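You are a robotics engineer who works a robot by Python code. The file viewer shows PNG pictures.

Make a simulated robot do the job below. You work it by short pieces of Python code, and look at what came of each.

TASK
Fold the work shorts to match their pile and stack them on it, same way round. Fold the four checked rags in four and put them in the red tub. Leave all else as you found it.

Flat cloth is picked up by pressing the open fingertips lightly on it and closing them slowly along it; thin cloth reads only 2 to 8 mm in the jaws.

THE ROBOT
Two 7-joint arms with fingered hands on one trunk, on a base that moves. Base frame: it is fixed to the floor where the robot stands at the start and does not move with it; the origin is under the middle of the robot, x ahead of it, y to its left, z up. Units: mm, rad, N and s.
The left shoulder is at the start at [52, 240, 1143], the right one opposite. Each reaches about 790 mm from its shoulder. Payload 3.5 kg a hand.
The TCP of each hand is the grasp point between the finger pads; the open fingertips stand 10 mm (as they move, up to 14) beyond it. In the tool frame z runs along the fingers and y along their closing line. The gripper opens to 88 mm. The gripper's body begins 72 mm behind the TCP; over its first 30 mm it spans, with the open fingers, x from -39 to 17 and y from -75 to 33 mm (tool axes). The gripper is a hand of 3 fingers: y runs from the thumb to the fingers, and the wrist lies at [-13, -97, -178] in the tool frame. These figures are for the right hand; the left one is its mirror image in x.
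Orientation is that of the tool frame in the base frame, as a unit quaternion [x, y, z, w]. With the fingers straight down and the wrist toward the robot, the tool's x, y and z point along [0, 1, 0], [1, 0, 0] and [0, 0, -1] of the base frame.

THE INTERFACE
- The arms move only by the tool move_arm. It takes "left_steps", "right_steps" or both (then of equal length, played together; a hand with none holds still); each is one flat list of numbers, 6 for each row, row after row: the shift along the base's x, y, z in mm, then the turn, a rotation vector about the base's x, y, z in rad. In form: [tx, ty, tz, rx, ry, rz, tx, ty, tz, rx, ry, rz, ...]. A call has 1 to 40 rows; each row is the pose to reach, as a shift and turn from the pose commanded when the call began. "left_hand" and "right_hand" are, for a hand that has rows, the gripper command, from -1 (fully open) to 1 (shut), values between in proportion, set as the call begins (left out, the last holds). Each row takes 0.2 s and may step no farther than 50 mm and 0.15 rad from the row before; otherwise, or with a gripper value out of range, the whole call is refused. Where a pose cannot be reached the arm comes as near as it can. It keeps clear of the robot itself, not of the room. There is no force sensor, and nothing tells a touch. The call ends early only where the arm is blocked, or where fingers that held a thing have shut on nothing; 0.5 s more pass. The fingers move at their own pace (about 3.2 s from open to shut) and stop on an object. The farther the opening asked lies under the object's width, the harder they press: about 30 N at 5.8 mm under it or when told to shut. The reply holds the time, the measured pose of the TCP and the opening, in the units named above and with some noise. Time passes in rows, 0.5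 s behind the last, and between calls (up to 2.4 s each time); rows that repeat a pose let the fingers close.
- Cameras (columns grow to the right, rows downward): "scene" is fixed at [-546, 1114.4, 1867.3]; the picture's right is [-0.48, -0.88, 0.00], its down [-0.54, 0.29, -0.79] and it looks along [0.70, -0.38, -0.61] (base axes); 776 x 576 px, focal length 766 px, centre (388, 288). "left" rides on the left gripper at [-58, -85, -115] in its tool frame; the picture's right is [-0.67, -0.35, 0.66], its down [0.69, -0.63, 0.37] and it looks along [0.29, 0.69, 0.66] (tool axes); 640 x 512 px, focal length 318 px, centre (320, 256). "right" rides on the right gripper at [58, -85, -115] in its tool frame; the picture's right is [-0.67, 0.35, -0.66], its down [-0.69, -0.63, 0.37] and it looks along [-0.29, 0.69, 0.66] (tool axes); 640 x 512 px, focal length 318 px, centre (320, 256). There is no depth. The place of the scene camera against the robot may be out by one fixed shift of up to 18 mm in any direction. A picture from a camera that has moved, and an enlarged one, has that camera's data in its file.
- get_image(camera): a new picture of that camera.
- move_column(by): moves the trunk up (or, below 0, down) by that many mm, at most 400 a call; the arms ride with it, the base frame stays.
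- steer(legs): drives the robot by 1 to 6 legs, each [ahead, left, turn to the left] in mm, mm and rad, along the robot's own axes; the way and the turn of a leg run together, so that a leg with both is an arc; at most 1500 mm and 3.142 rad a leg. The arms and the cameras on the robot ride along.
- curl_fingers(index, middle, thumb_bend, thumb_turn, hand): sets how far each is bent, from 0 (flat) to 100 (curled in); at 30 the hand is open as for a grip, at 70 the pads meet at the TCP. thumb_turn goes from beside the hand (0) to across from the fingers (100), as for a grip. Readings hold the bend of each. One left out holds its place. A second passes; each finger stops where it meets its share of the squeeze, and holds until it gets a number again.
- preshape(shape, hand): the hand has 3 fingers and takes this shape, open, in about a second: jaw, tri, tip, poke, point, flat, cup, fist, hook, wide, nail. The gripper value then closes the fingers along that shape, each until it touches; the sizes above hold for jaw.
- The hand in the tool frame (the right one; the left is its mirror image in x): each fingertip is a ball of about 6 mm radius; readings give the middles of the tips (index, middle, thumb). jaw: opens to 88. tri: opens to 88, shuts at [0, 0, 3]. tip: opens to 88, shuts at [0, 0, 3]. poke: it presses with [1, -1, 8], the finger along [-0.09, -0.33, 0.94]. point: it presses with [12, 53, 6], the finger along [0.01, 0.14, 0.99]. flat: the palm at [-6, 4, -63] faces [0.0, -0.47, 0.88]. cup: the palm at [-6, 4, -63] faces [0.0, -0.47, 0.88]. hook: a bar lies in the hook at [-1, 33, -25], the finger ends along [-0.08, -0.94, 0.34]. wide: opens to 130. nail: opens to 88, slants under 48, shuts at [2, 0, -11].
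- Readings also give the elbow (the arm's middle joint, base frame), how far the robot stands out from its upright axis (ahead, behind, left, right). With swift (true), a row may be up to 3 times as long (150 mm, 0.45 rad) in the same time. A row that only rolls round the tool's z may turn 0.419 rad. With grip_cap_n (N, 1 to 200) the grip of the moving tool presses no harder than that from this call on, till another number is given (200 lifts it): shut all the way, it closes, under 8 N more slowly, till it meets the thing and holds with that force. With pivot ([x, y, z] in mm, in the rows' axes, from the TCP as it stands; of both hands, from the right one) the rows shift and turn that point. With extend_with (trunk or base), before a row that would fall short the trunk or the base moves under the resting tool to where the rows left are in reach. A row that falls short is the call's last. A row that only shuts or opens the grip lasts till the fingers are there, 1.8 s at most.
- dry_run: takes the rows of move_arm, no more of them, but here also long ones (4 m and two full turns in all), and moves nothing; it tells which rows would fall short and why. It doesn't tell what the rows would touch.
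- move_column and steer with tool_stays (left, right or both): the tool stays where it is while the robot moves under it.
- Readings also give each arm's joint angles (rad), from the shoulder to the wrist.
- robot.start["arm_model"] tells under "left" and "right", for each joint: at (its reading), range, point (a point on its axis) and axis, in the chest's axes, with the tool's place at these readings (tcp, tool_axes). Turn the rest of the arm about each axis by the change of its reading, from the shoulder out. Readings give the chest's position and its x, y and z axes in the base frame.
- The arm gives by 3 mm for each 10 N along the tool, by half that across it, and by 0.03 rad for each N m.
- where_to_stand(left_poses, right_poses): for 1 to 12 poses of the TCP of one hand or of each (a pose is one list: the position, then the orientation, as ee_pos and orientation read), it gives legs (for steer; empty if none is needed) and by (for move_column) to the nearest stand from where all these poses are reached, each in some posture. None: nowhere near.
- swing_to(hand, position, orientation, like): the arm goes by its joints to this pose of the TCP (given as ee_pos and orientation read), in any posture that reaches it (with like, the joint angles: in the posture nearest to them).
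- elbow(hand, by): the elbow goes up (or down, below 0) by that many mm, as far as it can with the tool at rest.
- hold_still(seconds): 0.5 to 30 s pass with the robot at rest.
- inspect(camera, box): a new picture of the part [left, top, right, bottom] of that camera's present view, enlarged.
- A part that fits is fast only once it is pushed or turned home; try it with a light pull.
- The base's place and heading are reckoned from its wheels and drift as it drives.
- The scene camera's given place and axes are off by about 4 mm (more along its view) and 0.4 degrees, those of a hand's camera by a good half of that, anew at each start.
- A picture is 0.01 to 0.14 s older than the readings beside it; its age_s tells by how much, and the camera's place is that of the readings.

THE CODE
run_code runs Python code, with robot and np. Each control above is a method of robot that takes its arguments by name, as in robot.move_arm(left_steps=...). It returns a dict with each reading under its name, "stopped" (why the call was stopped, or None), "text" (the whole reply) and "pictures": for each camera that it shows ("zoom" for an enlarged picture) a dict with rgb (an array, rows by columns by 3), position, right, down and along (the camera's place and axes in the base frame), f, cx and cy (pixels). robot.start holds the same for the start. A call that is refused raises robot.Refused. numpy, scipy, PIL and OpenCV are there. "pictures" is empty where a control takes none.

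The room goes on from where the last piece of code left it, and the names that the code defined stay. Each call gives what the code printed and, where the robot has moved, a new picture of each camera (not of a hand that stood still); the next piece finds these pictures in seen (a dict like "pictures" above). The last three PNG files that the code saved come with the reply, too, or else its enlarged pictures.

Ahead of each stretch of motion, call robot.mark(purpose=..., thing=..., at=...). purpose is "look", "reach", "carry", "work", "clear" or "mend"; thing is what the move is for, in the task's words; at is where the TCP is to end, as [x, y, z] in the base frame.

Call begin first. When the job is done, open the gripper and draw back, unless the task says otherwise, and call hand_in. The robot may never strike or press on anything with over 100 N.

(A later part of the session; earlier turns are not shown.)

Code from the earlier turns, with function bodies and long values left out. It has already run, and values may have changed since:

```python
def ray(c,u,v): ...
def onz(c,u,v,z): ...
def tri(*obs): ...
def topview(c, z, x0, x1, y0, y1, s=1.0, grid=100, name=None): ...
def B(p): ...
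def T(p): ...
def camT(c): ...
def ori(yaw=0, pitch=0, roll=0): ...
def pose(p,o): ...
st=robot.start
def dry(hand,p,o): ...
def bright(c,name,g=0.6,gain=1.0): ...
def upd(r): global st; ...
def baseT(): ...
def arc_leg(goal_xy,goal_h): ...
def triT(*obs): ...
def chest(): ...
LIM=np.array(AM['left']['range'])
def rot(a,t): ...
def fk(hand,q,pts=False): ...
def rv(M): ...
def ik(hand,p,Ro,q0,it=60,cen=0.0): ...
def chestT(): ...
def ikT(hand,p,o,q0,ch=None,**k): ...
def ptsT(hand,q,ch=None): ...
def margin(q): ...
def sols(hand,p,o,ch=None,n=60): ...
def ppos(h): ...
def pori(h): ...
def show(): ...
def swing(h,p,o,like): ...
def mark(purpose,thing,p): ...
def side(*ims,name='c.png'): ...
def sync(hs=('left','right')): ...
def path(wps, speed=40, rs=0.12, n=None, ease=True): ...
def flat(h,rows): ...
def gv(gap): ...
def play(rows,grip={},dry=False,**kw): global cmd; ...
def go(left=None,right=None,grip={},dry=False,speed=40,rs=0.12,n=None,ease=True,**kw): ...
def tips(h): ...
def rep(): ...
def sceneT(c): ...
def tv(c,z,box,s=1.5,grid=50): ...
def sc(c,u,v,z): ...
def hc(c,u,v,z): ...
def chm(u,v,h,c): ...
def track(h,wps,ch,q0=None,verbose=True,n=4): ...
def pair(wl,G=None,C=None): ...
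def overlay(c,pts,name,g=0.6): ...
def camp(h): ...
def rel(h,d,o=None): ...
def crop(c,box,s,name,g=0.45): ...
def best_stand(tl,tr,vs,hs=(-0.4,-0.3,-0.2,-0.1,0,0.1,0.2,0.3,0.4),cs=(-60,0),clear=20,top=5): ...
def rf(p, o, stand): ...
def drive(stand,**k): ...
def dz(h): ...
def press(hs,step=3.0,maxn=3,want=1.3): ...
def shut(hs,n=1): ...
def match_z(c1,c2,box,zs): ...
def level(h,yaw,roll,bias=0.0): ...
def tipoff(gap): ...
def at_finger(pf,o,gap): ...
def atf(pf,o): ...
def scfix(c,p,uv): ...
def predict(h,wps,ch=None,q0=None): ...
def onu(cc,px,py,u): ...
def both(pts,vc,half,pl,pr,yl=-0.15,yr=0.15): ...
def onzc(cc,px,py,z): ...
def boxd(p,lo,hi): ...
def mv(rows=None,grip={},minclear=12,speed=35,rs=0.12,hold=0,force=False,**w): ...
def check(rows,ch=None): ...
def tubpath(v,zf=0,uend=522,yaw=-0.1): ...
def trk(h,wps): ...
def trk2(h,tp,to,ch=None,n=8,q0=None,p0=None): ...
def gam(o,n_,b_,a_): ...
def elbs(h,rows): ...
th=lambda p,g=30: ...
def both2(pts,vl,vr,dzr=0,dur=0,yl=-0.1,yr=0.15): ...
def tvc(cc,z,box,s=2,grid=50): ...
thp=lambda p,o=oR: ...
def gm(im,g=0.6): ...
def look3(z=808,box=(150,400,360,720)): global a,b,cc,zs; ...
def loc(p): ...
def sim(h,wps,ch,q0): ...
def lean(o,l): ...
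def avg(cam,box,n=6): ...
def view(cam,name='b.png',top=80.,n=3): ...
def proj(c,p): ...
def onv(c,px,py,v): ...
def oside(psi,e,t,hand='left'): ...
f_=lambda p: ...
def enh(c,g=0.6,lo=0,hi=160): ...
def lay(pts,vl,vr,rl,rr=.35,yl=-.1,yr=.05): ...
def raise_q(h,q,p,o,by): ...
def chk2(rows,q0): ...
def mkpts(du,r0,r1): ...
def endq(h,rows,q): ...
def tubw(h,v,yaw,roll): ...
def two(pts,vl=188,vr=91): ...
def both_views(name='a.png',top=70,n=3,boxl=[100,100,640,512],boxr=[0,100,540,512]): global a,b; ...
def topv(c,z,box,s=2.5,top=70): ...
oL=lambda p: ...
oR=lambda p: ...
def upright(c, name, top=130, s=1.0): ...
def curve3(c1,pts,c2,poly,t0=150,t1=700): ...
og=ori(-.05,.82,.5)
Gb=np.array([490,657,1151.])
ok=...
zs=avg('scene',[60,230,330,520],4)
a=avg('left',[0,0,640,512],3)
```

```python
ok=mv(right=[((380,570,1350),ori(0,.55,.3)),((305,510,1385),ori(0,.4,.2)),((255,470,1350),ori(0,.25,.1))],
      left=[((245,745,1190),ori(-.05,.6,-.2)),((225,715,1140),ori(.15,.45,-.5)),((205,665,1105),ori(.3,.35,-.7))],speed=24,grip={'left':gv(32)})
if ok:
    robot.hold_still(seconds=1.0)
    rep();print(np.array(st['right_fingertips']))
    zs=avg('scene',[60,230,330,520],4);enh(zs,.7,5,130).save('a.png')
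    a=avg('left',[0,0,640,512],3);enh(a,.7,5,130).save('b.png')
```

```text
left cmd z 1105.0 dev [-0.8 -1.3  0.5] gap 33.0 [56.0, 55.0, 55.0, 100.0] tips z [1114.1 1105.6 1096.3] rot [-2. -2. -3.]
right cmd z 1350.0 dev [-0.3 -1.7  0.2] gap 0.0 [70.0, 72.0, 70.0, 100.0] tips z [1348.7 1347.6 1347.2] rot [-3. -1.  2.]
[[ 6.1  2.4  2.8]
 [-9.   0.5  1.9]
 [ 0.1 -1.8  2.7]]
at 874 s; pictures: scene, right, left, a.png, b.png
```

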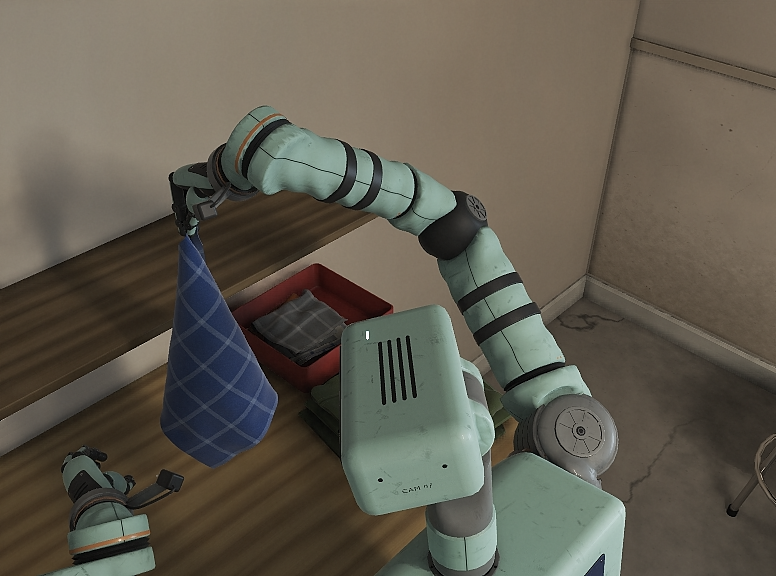

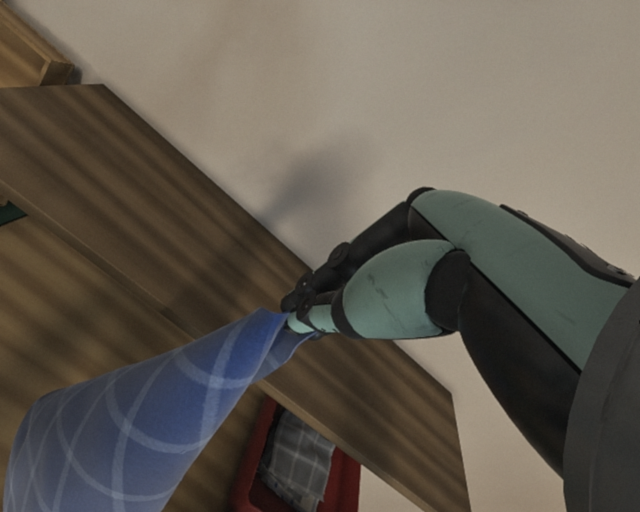

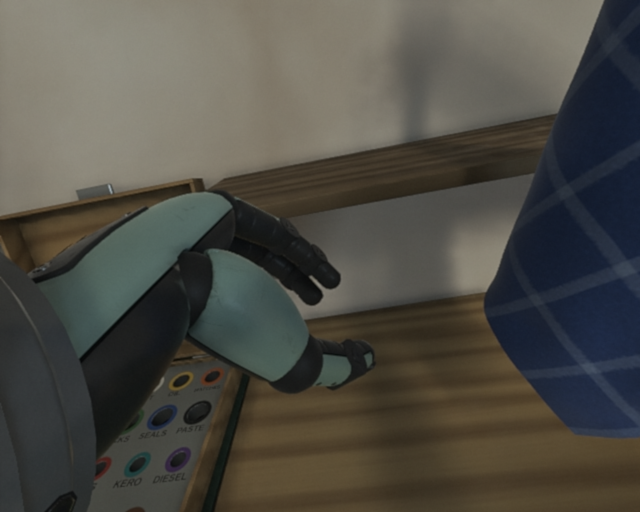

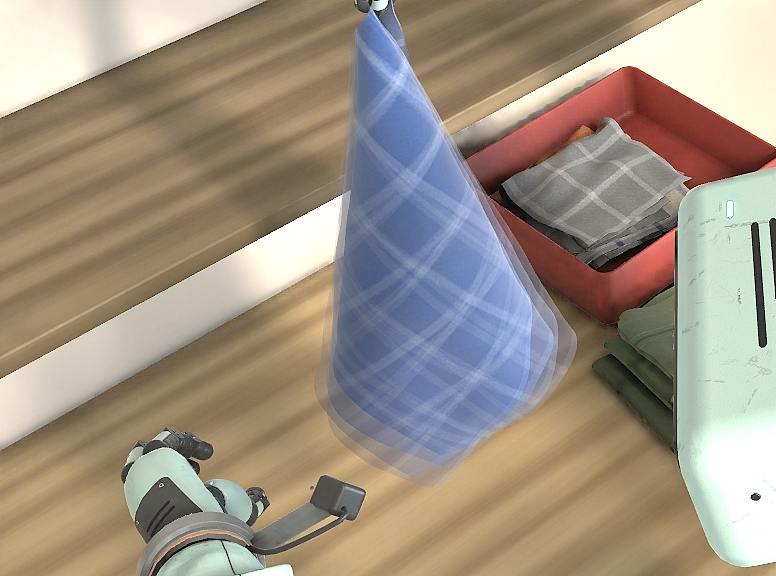

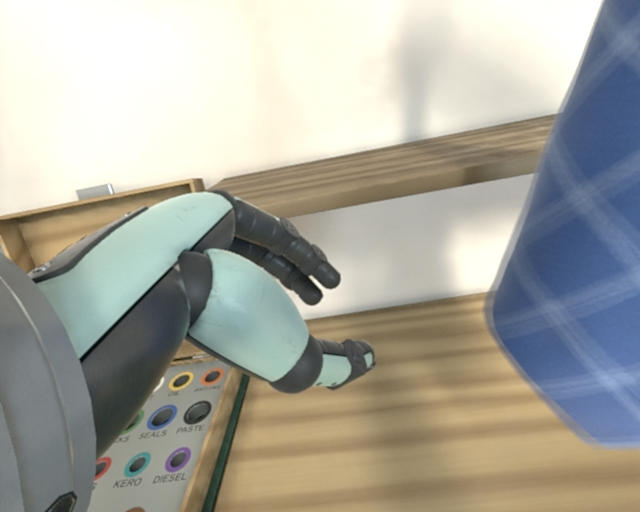

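```python
zs=avg('scene',[100,220,330,490],3);enh(zs,.7,5,130).save('a.png')
a=avg('left',[320,0,640,512],3);b=avg('right',[0,260,340,512],3);enh(a,.7,5,130).save('b.png');enh(b,.7,5,130).save('c.png')
for yw in (.9,1.2,1.5):
    rows=path(dict(right=[((245,455,1345),ori(yw,.2,.0))]));print(yw,chk2(rows,{}),robot.dry_run(right_steps=flat('right',rows['right']))['text'][:80])
```

```text
0.9 ([(286, 'right', 'elbow', 'shelf', 8)], {'right': (np.float64(1279.0), array([  61.,  201., 1279.]))}, {'right': (0.67, np.float64(0.0))}) every row is in reach
right fingertips at the last pose, as now bent (base frame
1.2 ([(280, 'right', 'elbow', 'shelf', 10)], {'right': (np.float64(1275.0), array([  67.,  218., 1276.]))}, {'right': (0.49, np.float64(0.0))}) every row is in reach
right fingertips at the last pose, as now bent (base frame
1.5 ([(278, 'right', 'elbow', 'shelf', 9)], {'right': (np.float64(1273.0), array([  67.,  248., 1290.]))}, {'right': (0.25, np.float64(0.0))}) every row is in reach
right fingertips at the last pose, as now bent (base frame
at 874 s; pictures: scene, a.png, b.png, c.png
```

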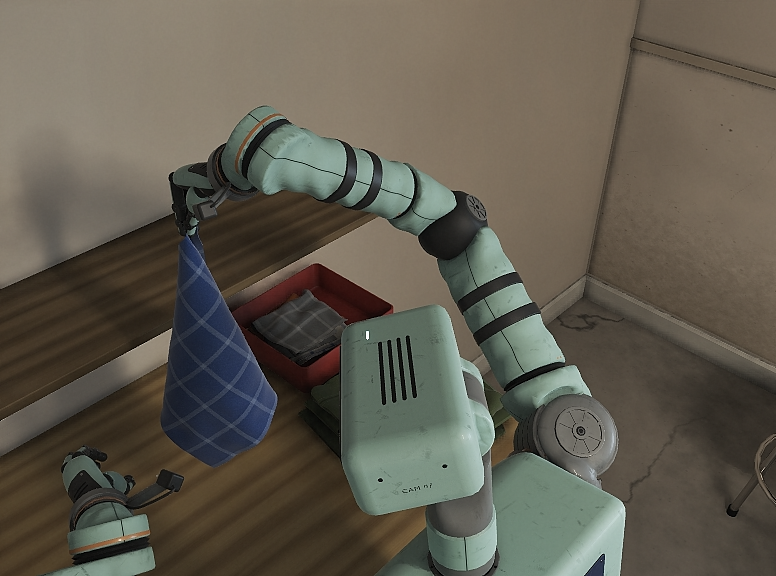

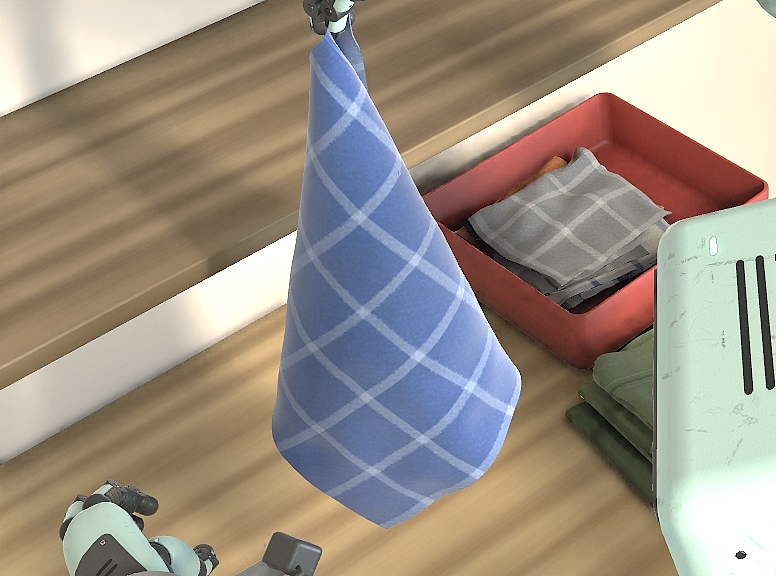

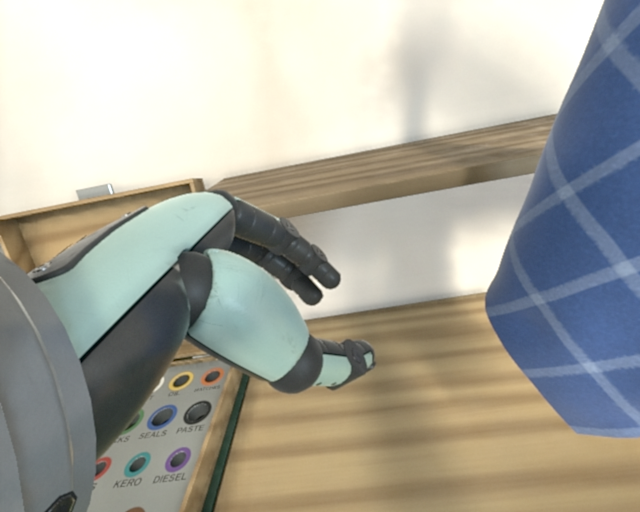

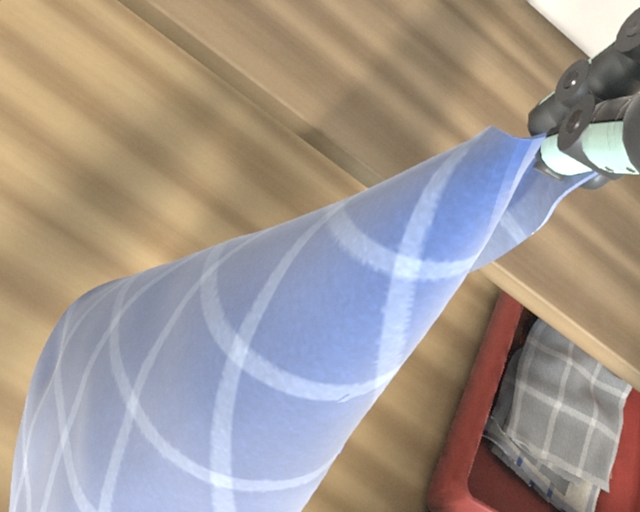

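```python
for P_,o_ in (((200,470,1345),ori(1.8,.5,0)),((180,470,1345),ori(2.1,.6,0)),((170,470,1345),ori(2.3,.8,0)),((180,470,1345),ori(2.1,.4,-.3)),((180,470,1345),ori(2.1,.8,.3))):
    rows=path(dict(right=[((230,465,1348),ori(1.0,.35,0)),(P_,o_)]));w,qe=check(rows);print(P_,qe['right'][0].round(2),qe['right'][1],chk2(rows,{})[2],len(rows['right']),robot.dry_run(right_steps=flat('right',rows['right']))['text'][:110].replace('\n',' '))
print(LIM)
```

```text
(200, 470, 1345) [ 1.79  0.6  -0.27  1.01  2.79 -2.13  0.12] [  82.  229. 1235.] {'right': (0.07, np.float64(0.0))} 16 every row is in reach right fingertips at the last pose, as now bent (base frame): [[213.0, 896.0, 1343.0], [2
(180, 470, 1345) [ 1.81  0.41  0.03  0.83  2.86 -2.64  0.39] [  89.  278. 1228.] {'right': (0.0, np.float64(62.2))} 19 right hand would fall short: row 18, 19 (row 18: joint 5 at its end (1 is at the shoulder); short by 6.0 mm an
(170, 470, 1345) [ 1.79  0.48 -0.1   0.7   2.86 -2.72  0.39] [  88.  260. 1228.] {'right': (0.0, np.float64(184.5))} 21 right hand would fall short: row 19, 20, 21 (row 19: joint 5 at its end (1 is at the shoulder); short by 9.0 m
(180, 470, 1345) [ 1.78  0.61 -0.25  1.13  2.83 -2.19 -0.06] [  82.  226. 1233.] {'right': (0.04, np.float64(0.0))} 18 every row is in reach right fingertips at the last pose, as now bent (base frame): [[194.0, 889.0, 1341.0], [2
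(180, 470, 1345) [ 2.72  0.92 -2.17  0.54  2.86 -2.86  0.74] [ -60.  205. 1425.] {'right': (0.0, np.float64(676.6))} 21 right hand would fall short: row 18, 19, 20, 21 (row 18: joint 5 at its end (1 is at the shoulder); short by 4
[[-1.15  2.97]
 [-0.4   2.57]
 [-2.57  2.57]
 [ 0.03  2.51]
 [-2.86  2.86]
 [-2.86  2.86]
 [-3.    3.  ]]
at 874 s; pictures: scene
```

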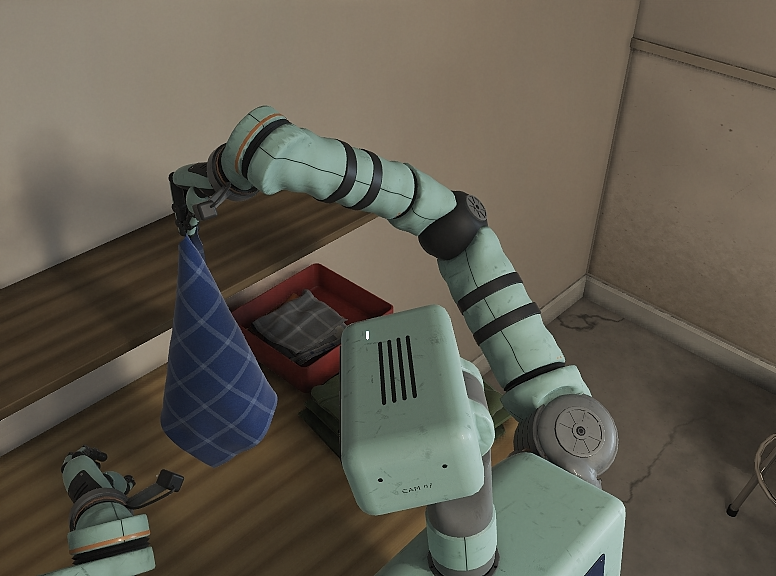

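```python
mark('work','blue checked rag',(210,470,1345))
ok=mv(right=[((235,468,1348),ori(.9,.3,0)),((210,470,1345),ori(1.7,.35,-.1))],rs=.1)
if ok:
    robot.hold_still(seconds=1.0)
    rep();print(np.array(st['right_fingertips']))
```

```text
left cmd z 1105.0 dev [-0.5 -1.8  0.7] gap 33.0 [56.0, 55.0, 55.0, 100.0] tips z [1114.3 1105.8 1096.5] rot [-2. -2. -3.]
right cmd z 1345.0 dev [-0.5 -1.5 -0.6] gap 0.0 [69.0, 73.0, 70.0, 100.0] tips z [1341.6 1343.8 1341.4] rot [2. 4. 2.]
[[ 6.3  2.3  3.2]
 [-8.3 -2.9  0.4]
 [ 0.  -0.3  3.1]]
at 881 s; pictures: scene, right
```

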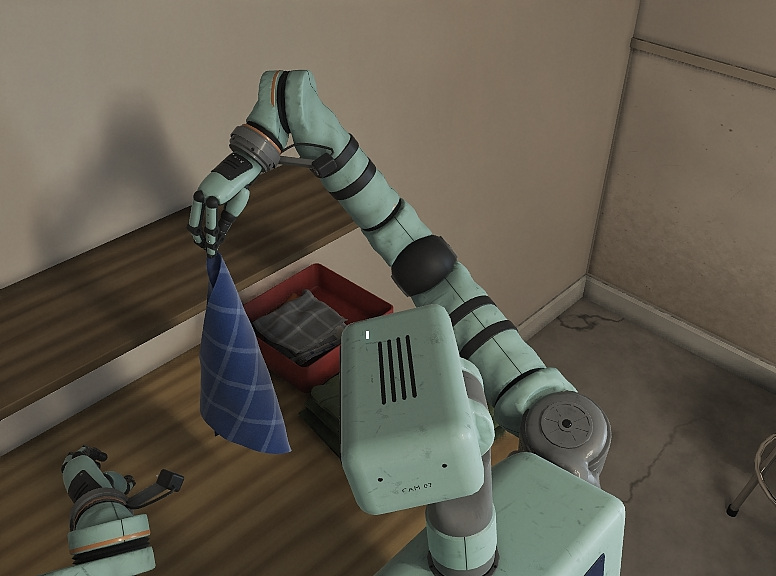

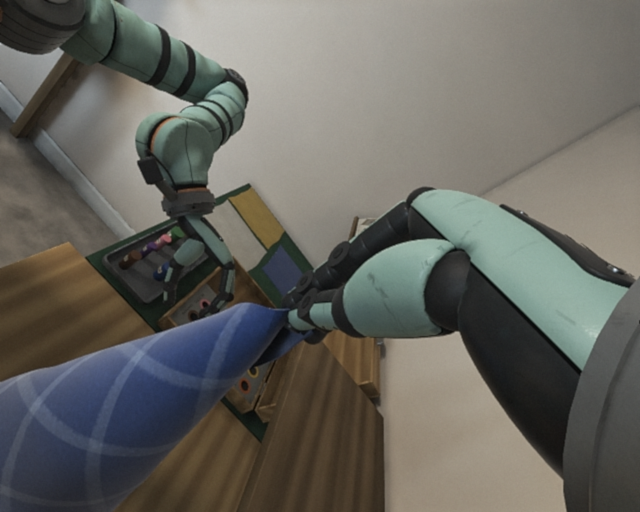

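```python
zs=avg('scene',[140,230,350,480],3);enh(zs,.7,5,130).save('a.png')
a=avg('left',[320,0,640,512],3);b=avg('right',[220,260,360,380],3);enh(a,.7,5,130).save('b.png');enh(b,.7,5,130).save('c.png')
```

```text
at 881 s; pictures: a.png, b.png, c.png
```

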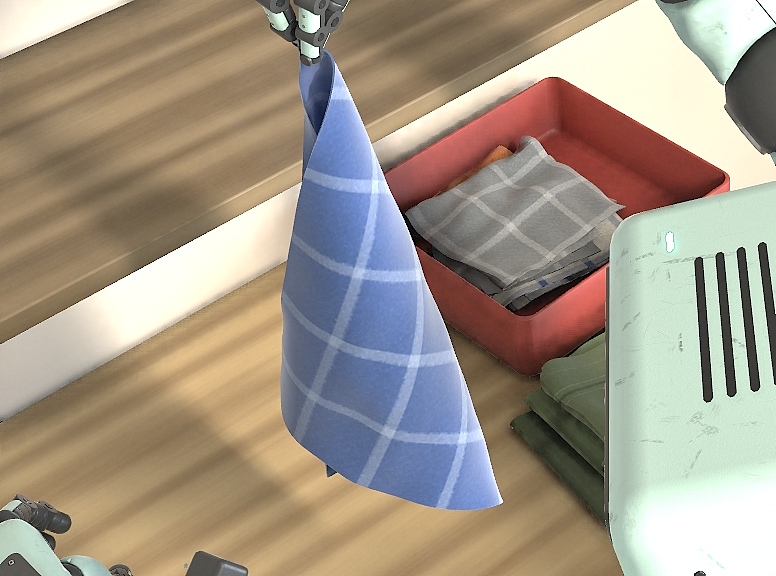

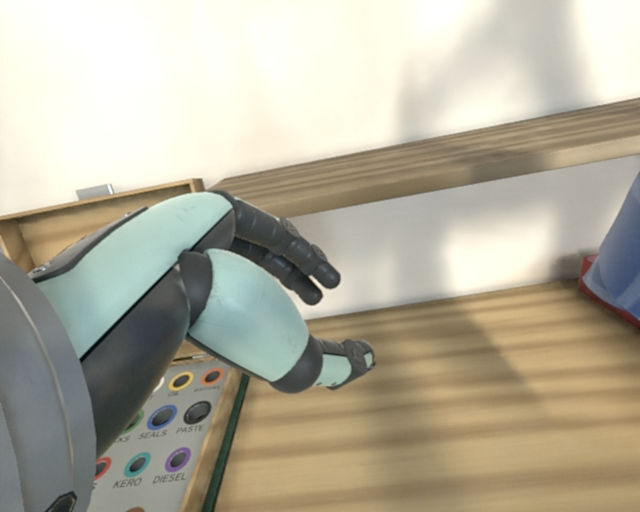

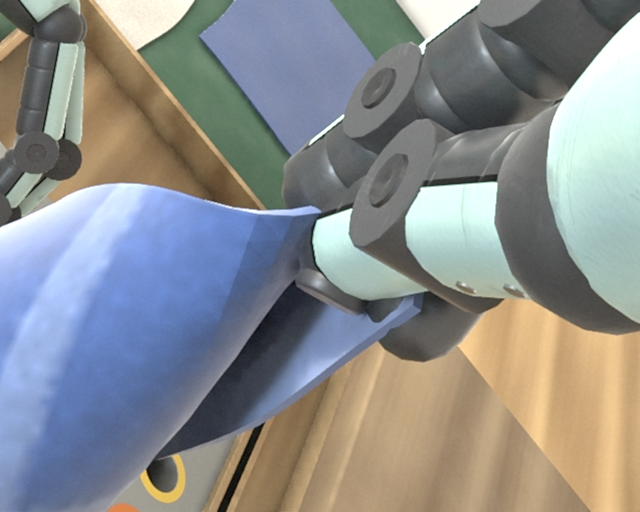

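```python
tp=tips('right');cS,e=scfix(zs,tp[0],(310,55));print(e.round(1))
P0=ppos('right')
def onsph(c,px,py,P0,r):
    o,d=ray(c,px,py);w=o-P0;bq=w@d;D=bq*bq-(w@w-r*r)
    if D<0:return None,None
    return (o+d*(-bq-np.sqrt(D))).round(),(o+d*(-bq+np.sqrt(D))).round()
def rr(i,j):return np.hypot(48.5*i-12,48.5*j-12)
print('peek',onsph(cS,330,475,P0,rr(6,0)))
print('opp',onsph(cS,502,505,P0,rr(6,6)))
for (i,j),(x,y) in {(6,1):(298,440),(6,2):(362,484),(6,3):(443,508),(5,1):(318,402),(5,2):(390,433),(5,3):(462,438),(4,1):(338,342),(4,2):(415,360),(3,1):(360,275),(2,1):(376,187),(2,0):(306,168)}.items():print(i,j,onsph(cS,x,y,P0,rr(i,j)))
```

```text
[  2.  -10.    9.8]
peek (array([ -23.,  621., 1313.]), array([ 178.,  520., 1072.]))
opp (array([-149.,  623., 1401.]), array([170., 405., 957.]))
6 1 (array([ -21.,  631., 1340.]), array([ 219.,  515., 1067.]))
6 2 (array([ -41.,  616., 1319.]), array([ 170.,  504., 1058.]))
6 3 (array([ -70.,  598., 1313.]), array([ 129.,  475., 1046.]))
5 1 (array([  19.,  599., 1310.]), array([ 194.,  510., 1115.]))
5 2 (array([  -4.,  579., 1292.]), array([ 151.,  491., 1107.]))
5 3 (array([ -36.,  563., 1302.]), array([ 131.,  455., 1090.]))
4 1 (array([  57.,  563., 1295.]), array([ 182.,  496., 1163.]))
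4 2 (array([  31.,  540., 1286.]), array([ 148.,  468., 1153.]))
3 1 (array([  96.,  524., 1288.]), array([ 172.,  481., 1212.]))
2 1 (array([ 128.,  488., 1305.]), array([ 180.,  458., 1257.]))
2 0 (array([ 142.,  518., 1327.]), array([ 219.,  477., 1259.]))
at 881 s; pictures: none, as the robot has not moved
```

```python
for psi,e_ in ((-.95,.5),(-1.2,.5),(-.7,.5),(-.95,.35)):
  for tw in (0,.3):
    og=oside(psi,e_,tw,'left');G=np.array([215,470,1100.]);z_=og.apply([0,0,1])
    rows=path(dict(left=[(G-80*z_,og),(G,og)]));w,qe=check(rows);print(psi,e_,tw,w,qe['left'][0].round(2),qe['left'][1],chk2(rows,{})[2],robot.dry_run(left_steps=flat('left',rows['left']))['text'][:60].replace('\n',' '))
rows=path(dict(right=[((235,490,1480),ori(.9,.4,0))]));w,qe=check(rows);print(qe,chk2(rows,{})[2],robot.dry_run(right_steps=flat('right',rows['right']))['text'][:100])
```

```text
-0.95 0.5 0 [(72, 'left', 'elbow', 'table', 9)] [ 0.33 -0.16 -0.55  1.96 -1.03 -0.49  2.91] [-148.  688.  859.] {'left': (0.0, np.float64(29.3))} left hand would fall short: row 3, 4, 5, 6, 12 (row 3: joint
-0.95 0.5 0.3 [(55, 'left', 'fore', 'table', 11)] [ 0.4  -0.07 -0.59  1.86 -1.57 -0.56  3.  ] [-127.  711.  860.] {'left': (0.0, np.float64(61.8))} left hand would fall short: row 2, 3, 4, 5, 6, 11, 12, 13, 1
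-1.2 0.5 0 [(35, 'left', 'elbow', 'table', 14)] [ 0.47  0.12 -0.59  2.   -0.7  -0.47  2.98] [-96. 765. 867.] {'left': (0.0, np.float64(0.1))} every row is in reach left fingertips at the last pose, as n
-1.2 0.5 0.3 [(61, 'left', 'fore', 'table', 11)] [ 0.26 -0.34 -0.29  1.87 -1.44  0.2   2.76] [-170.  645.  869.] {'left': (0.0, np.float64(1.4))} left hand would fall short: row 15 (row 15: the arm would me
-0.7 0.5 0 [(57, 'left', 'elbow', 'bottles', 7)] [ 0.22 -0.4  -0.55  1.87 -1.56 -0.54  3.  ] [-185.  623.  876.] {'left': (0.0, np.float64(55.9))} left hand would fall short: row 2, 3, 4, 5, 6, 7, 8, 9, 10, 
-0.7 0.5 0.3 [(52, 'left', 'elbow', 'bottles', 7)] [ 0.43 -0.13 -0.67  1.79 -1.57 -0.9   3.  ] [-121.  690.  866.] {'left': (0.0, np.float64(54.9))} left hand would fall short: row 2, 3, 4, 5, 6, 7, 8, 9, 10, 
-0.95 0.35 0 [(29, 'left', 'elbow', 'table', 13)] [ 0.54  0.12 -0.71  2.06 -0.63 -0.95  2.97] [-80. 757. 875.] {'left': (0.0, np.float64(40.2))} left hand would fall short: row 3, 4, 5, 6, 7, 8, 9 (row 3: 
-0.95 0.35 0.3 [(37, 'left', 'elbow', 'table', 12)] [ 0.48  0.07 -0.67  1.97 -1.06 -0.72  2.94] [-98. 746. 867.] {'left': (0.0, np.float64(40.5))} left hand would fall short: row 2, 3, 4, 5, 6, 7, 8, 9, 10 (
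{'right': (array([ 2.27,  0.64, -0.56,  0.79,  2.13, -1.87,  0.57]), array([  25.,  262., 1364.]))} {'right': (0.27, np.float64(0.0))} every row is in reach
right fingertips at the last pose, as now bent (base frame): [[243.0, 931.0, 1
at 881 s; pictures: scene
```

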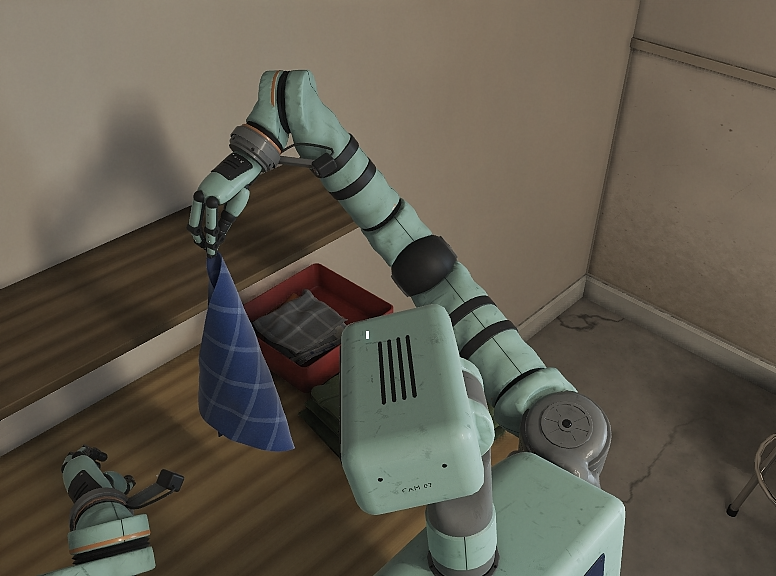

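```python
for psi in (-1.3,-1.57,-1.8):
  for e_ in (.2,.35,.5):
    og=oside(psi,e_,0,'left');G=np.array([225,490,1100.]);z_=og.apply([0,0,1])
    rows=path(dict(left=[(G-80*z_,og),(G,og)]));w,qe=check(rows);print(psi,e_,w,qe['left'][0].round(2),qe['left'][1],chk2(rows,{})[2])
print()
for yw in (2.5,2.8,3.1):
  for p in (-.9,-.5,0):
    for rl in (-.8,-.4,0):
        rows=path(dict(right=[((200,470,1345),ori(2.1,.1+p/3,-.2+rl/3)),((185,470,1340),ori(yw,p,rl))]));w,qe=check(rows);mg=chk2(rows,{})[2]['right']
        if mg[1]<1:print(yw,p,rl,qe['right'][0].round(2),qe['right'][1],mg)
```

```text
-1.3 0.2 [(24, 'left', 'elbow', 'bottles', 12)] [ 0.76  0.6  -0.74  2.13 -0.12 -0.76  2.98] [-15. 879. 952.] {'left': (0.0, np.float64(0.1))}
-1.3 0.35 [(18, 'left', 'elbow', 'bottles', 13)] [ 0.63  0.44 -0.65  2.07 -0.34 -0.58  2.98] [-45. 848. 911.] {'left': (0.0, np.float64(0.1))}
-1.3 0.5 [(32, 'left', 'elbow', 'table', 14)] [ 0.52  0.26 -0.56  1.99 -0.58 -0.36  3.  ] [-80. 803. 879.] {'left': (0.0, np.float64(0.1))}
-1.57 0.2 [(46, 'left', 'elbow', 'bottles', 13)] [ 0.81  0.71 -0.72  2.01  0.1  -0.32  2.73] [ -7. 904. 978.] {'left': (0.04, np.float64(0.0))}
-1.57 0.35 [(20, 'left', 'elbow', 'bottles', 14)] [ 0.71  0.57 -0.64  1.97 -0.09 -0.2   2.79] [-27. 878. 940.] {'left': (0.04, np.float64(0.0))}
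-1.57 0.5 [(22, 'left', 'elbow', 'bottles', 15)] [ 0.61  0.41 -0.56  1.91 -0.26 -0.07  2.82] [-51. 842. 905.] {'left': (0.04, np.float64(0.0))}
-1.8 0.2 [(75, 'left', 'knuckle', 'shelf', 10)] [ 1.    0.85 -0.91  1.87  0.63  0.08  2.21] [  18.  923. 1035.] {'left': (0.06, np.float64(0.0))}
-1.8 0.35 [(57, 'left', 'elbow', 'bottles', 14)] [ 0.88  0.73 -0.8   1.83  0.41  0.15  2.36] [  4. 904. 993.] {'left': (0.06, np.float64(0.0))}
-1.8 0.5 [(25, 'left', 'elbow', 'bottles', 16)] [ 0.77  0.6  -0.71  1.79  0.24  0.22  2.46] [-12. 879. 955.] {'left': (0.05, np.float64(0.0))}

2.5 -0.9 -0.8 [ 1.88  0.6  -0.35  1.59  2.68 -2.76 -0.5 ] [  77.  239. 1261.] (0.1, np.float64(0.1))
2.5 -0.5 -0.8 [ 1.84  0.59 -0.24  1.42  2.73 -2.59 -0.51] [  81.  237. 1249.] (0.14, np.float64(0.1))
2.5 0 -0.8 [ 1.74  0.55 -0.11  1.29  2.75 -2.36 -0.5 ] [  88.  235. 1218.] (0.11, np.float64(0.1))
2.8 -0.9 -0.8 [ 1.83  0.58 -0.24  1.53  2.83 -2.83 -0.72] [  82.  239. 1245.] (0.03, np.float64(0.1))
at 881 s; pictures: none, as the robot has not moved
```

```python
mark('reach','blue checked rag corner',(215,490,1110))
og=oside(-1.7,.35,0,'left')
rows=path(dict(right=[((235,468,1420),ori(.95,.38,-.05)),((250,465,1490),ori(.25,.4,0))],left=[((215,665,1085),ori(.1,.2,-1.3)),((225,640,1065),og)]),30,.1)
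print(chk2(rows,{}))
ok=mv(rows)
if ok:
    robot.hold_still(seconds=1.0)
    rep();print(np.array(st['right_fingertips']),T(np.array(st['left_elbow'])).round())
```

```text
([(263, 'right', 'elbow', 'shelf', 0), (72, 'left', 'fore', 'bottles', 15)], {'right': (np.float64(1255.0), array([   4.,  267., 1388.])), 'left': (np.float64(996.0), array([-81., 984., 996.]))}, {'right': (0.26, np.float64(0.0)), 'left': (0.04, np.float64(0.1))})
left cmd z 1065.0 dev [-0.9 -1.8  0.1] gap 33.0 [56.0, 55.0, 55.0, 100.0] tips z [1070.9 1057.5 1066.3] rot [-2.  1.  3.]
right cmd z 1490.0 dev [-0.3 -0.9  0.3] gap 0.0 [66.0, 75.0, 70.0, 100.0] tips z [1488.2 1488.7 1491.1] rot [ 1. -3. -1.]
[[ 6.5  5.   4.4]
 [-8.9 -7.5 -1.5]
 [-0.5  4.5  1.1]] [ -80.  989. 1002.]
at 887 s; pictures: scene, right, left
```

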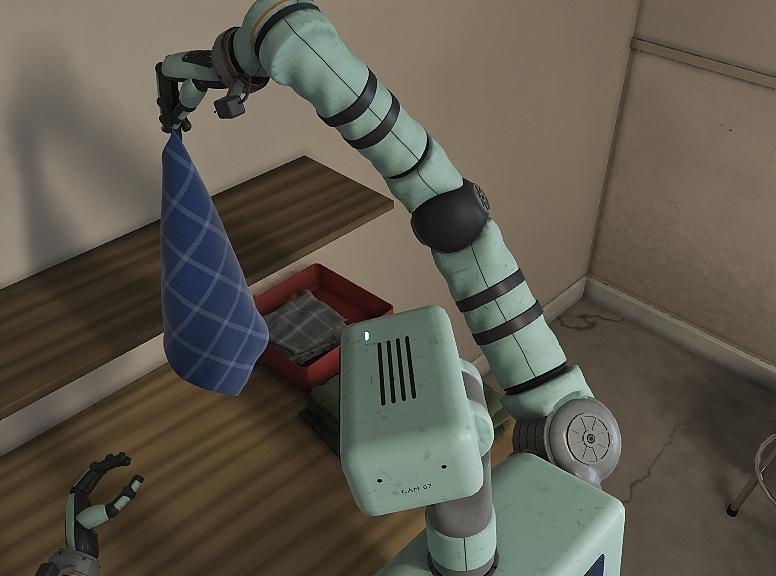

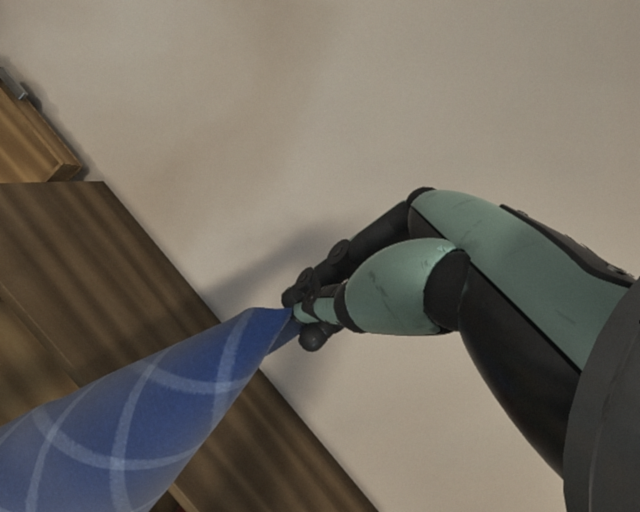

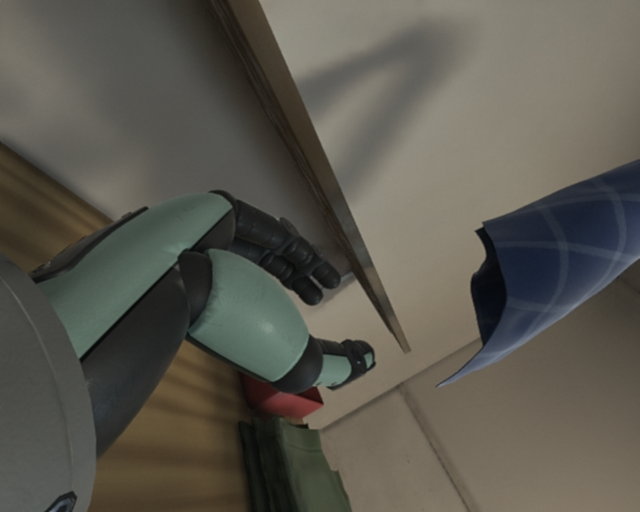

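```python
zs=avg('scene',[140,290,290,410],3);enh(zs,.7,5,130).save('a.png')
a=avg('left',[410,200,600,400],3);enh(a,.7,5,130).save('b.png');ca=camT(a)
s_=robot.get_image(camera='scene')['pictures']['scene'];print(proj(sceneT(s_),tips('left')[2]),proj(sceneT(s_),tips('left')[0]))
```

```text
(np.float64(138.73897783116453), np.float64(468.01660415675724)) (np.float64(123.83475985808019), np.float64(444.7032790471485))
at 887 s; pictures: a.png, b.png
```

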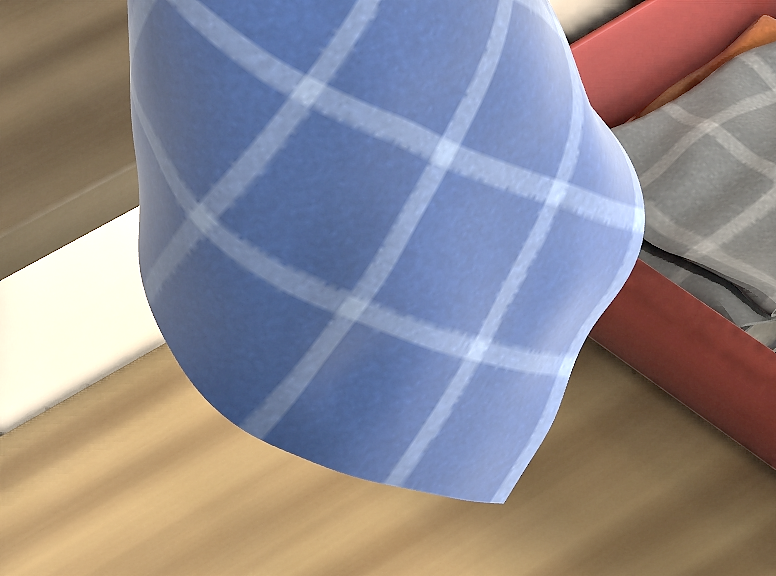

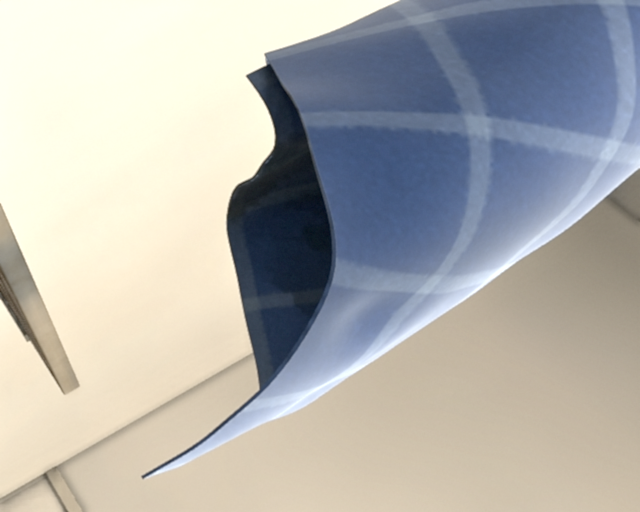

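```python
cS=sceneT(zs);cS['position']=cS['position']+np.array([2,-9,9])
C_=tri((cS,505,502),(ca,143,477));J5=tri((cS,395,485),(ca,258,398));J4=tri((cS,255,432),(ca,335,272));print(C_,J5,J4,np.linalg.norm(C_[0]-J5[0]),np.linalg.norm(C_[0]-ppos('right')))
P0=ppos('right');r0=np.linalg.norm(C_[0]-P0)
print('I5',onsph(cS,572,368,P0,np.hypot(281-10,281-10-48.5)*r0/np.hypot(271,271)),'X55',onsph(cS,478,350,P0,r0-68.6))
print(onsph(cS,572,368,C_[0],48.5),onsph(cS,478,350,C_[0],68))
```

```text
(array([ 201.6,  467.1, 1097.1]), [0.7, 0.7]) (array([ 197.5,  504.2, 1135.2]), [2.5, 2.5]) (array([ 210.6,  535.2, 1167.2]), [1.6, 1.6]) 53.336947794188674 396.139487394291
I5 (array([ -78.,  607., 1432.]), array([ 200.,  438., 1132.])) X55 (array([ -35.,  601., 1403.]), array([ 191.,  473., 1168.]))
(array([ 195.,  442., 1138.]), array([ 223.,  425., 1108.])) (array([ 195.,  471., 1165.]), array([ 261.,  434., 1096.]))
at 887 s; pictures: none, as the robot has not moved
```

```python
og=oside(-1.6,.35,0,'left');G=np.array([198,470,1124.]);z_=og.apply([0,0,1])
mark('reach','blue checked rag corner',G)
rows=path(dict(left=[(G-70*z_,og),(G,og)]),28);print(chk2(rows,{}))
ok=mv(rows,grip={'left':gv(30)},minclear=15)
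rep();print(T(np.array(st['left_elbow'])).round())
if ok:
    a=avg('left',[280,220,480,400],2);zs=avg('scene',[160,320,290,430],2);side(enh(a,.7,5,130),enh(zs,.7,5,130),name='a.png')
```

```text
([(13, 'left', 'elbow', 'bottles', 7)], {'left': (np.float64(929.0), array([-27., 859., 929.]))}, {'left': (0.43, np.float64(0.0))})
[(13, 'left', 'elbow', 'bottles', 7)] every row is in reach
left  {'left': (array([ 0.7 ,  0.5 , -0.61,  2.06,  0.24, -0.34,  2.49]), array([-27., 859., 929.]))}
NOT MOVED
left cmd z 1065.0 dev [-0.9 -1.8  0.1] gap 33.0 [56.0, 55.0, 55.0, 100.0] tips z [1070.9 1057.5 1066.3] rot [-2.  1.  3.]
right cmd z 1490.0 dev [-0.3 -0.9  0.3] gap 0.0 [66.0, 75.0, 70.0, 100.0] tips z [1488.2 1488.7 1491.1] rot [ 1. -3. -1.]
[ -80.  989. 1002.]
at 887 s; pictures: scene
```

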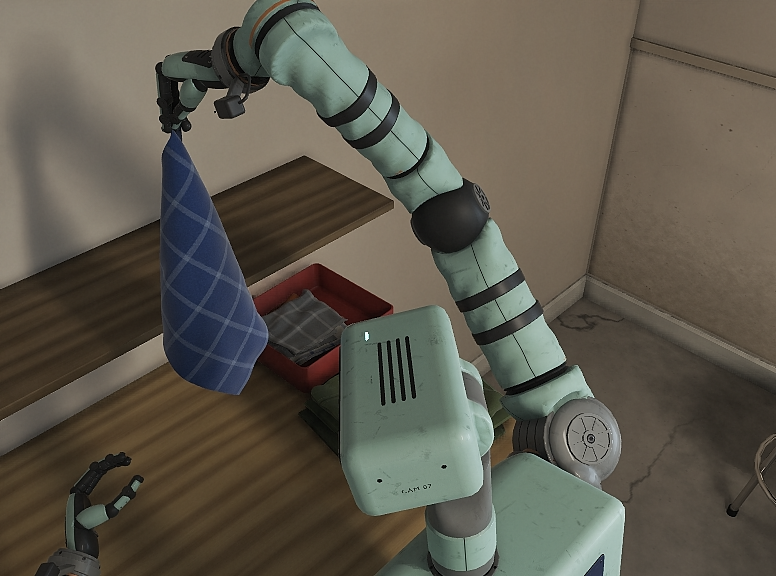

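```python
og=oside(-1.72,.24,0,'left');z_=og.apply([0,0,1])
rows=path(dict(left=[(G-70*z_+[-6,0,0],og),(G,og)]),28);print(chk2(rows,{}))
ok=mv(rows,grip={'left':gv(30)},minclear=25)
rep();print(T(np.array(st['left_elbow'])).round())
if ok:
    a=avg('left',[280,220,480,400],2);zs=avg('scene',[160,320,290,430],2);side(enh(a,.7,5,130),enh(zs,.7,5,130),name='a.png')
```

```text
([(57, 'left', 'elbow', 'bottles', 7)], {'left': (np.float64(992.0), array([  7., 901., 992.]))}, {'left': (0.39, np.float64(0.1))})
left cmd z 1124.0 dev [-0.2 -1.1  0. ] gap 28.2 [56.0, 57.0, 58.0, 100.0] tips z [1130.2 1115.9 1125.1] rot [-2.  2. -1.]
right cmd z 1490.0 dev [-0.6 -2.1 -0.1] gap 0.0 [66.0, 75.0, 70.0, 100.0] tips z [1487.8 1488.3 1488.9] rot [ 1. -3. -1.]
[  6. 899. 989.]
at 890 s; pictures: scene, left, a.png
```

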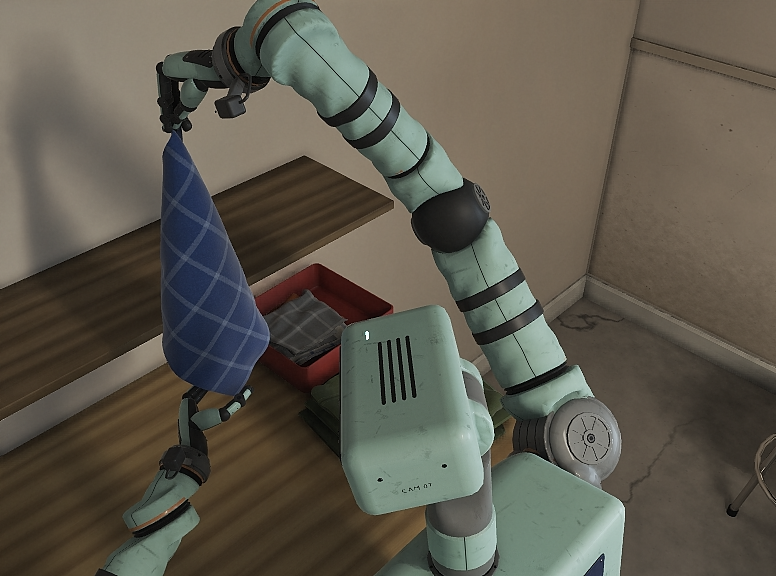

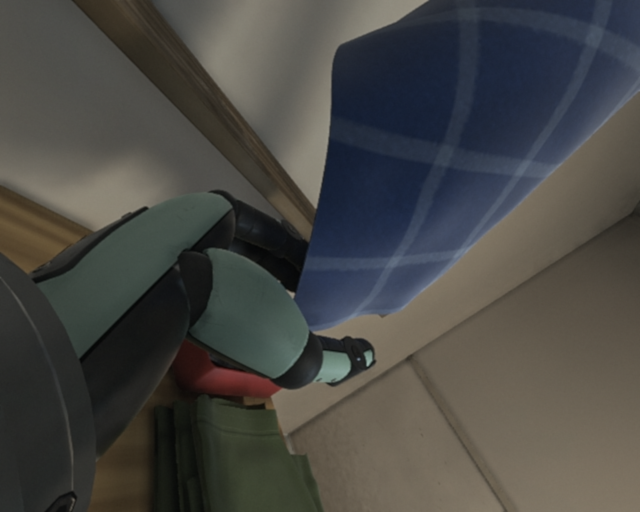

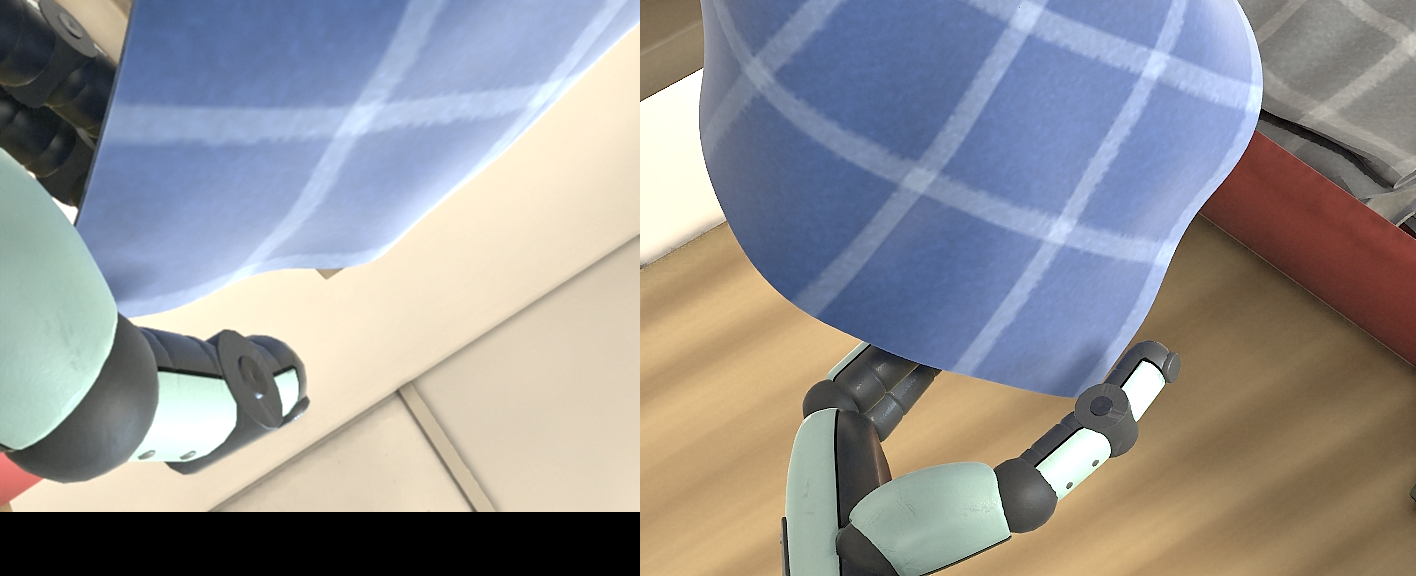

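```python
ca=camT(a);print(proj(ca,ppos('left')),[proj(ca,ppos('left')+pori('left').apply([x,0,3])) for x in (-6,9)])
ok=mv(left=[(G+[0,3,3],og)],speed=10,grip={'left':1})
shut(['left']);rep();print(np.array(st['left_fingertips']))
a=avg('left',[280,220,480,400],2);zs=avg('scene',[160,320,290,430],2);side(enh(a,.7,5,130),enh(zs,.7,5,130),name='a.png')
```

```text
(np.float64(184.12304421128732), np.float64(271.57302354934)) [(np.float64(219.70735489256847), np.float64(253.28218068159674)), (np.float64(159.64316427440113), np.float64(308.76435004018833))]
left cmd z 1127.0 dev [-0.4 -1.   0.4] gap 0.0 [71.0, 71.0, 70.0, 100.0] tips z [1134.3 1117.9 1126.6] rot [-2.  2. -1.]
right cmd z 1490.0 dev [-0.7 -2.1 -0.1] gap 0.0 [70.0, 75.0, 70.0, 100.0] tips z [1487.7 1487.2 1491.7] rot [ 1. -3. -1.]
[[-6.3  1.9  3.1]
 [10.7 -0.3  3.7]
 [ 1.8 -4.1  3.8]]
at 894 s; pictures: scene, left, a.png
```

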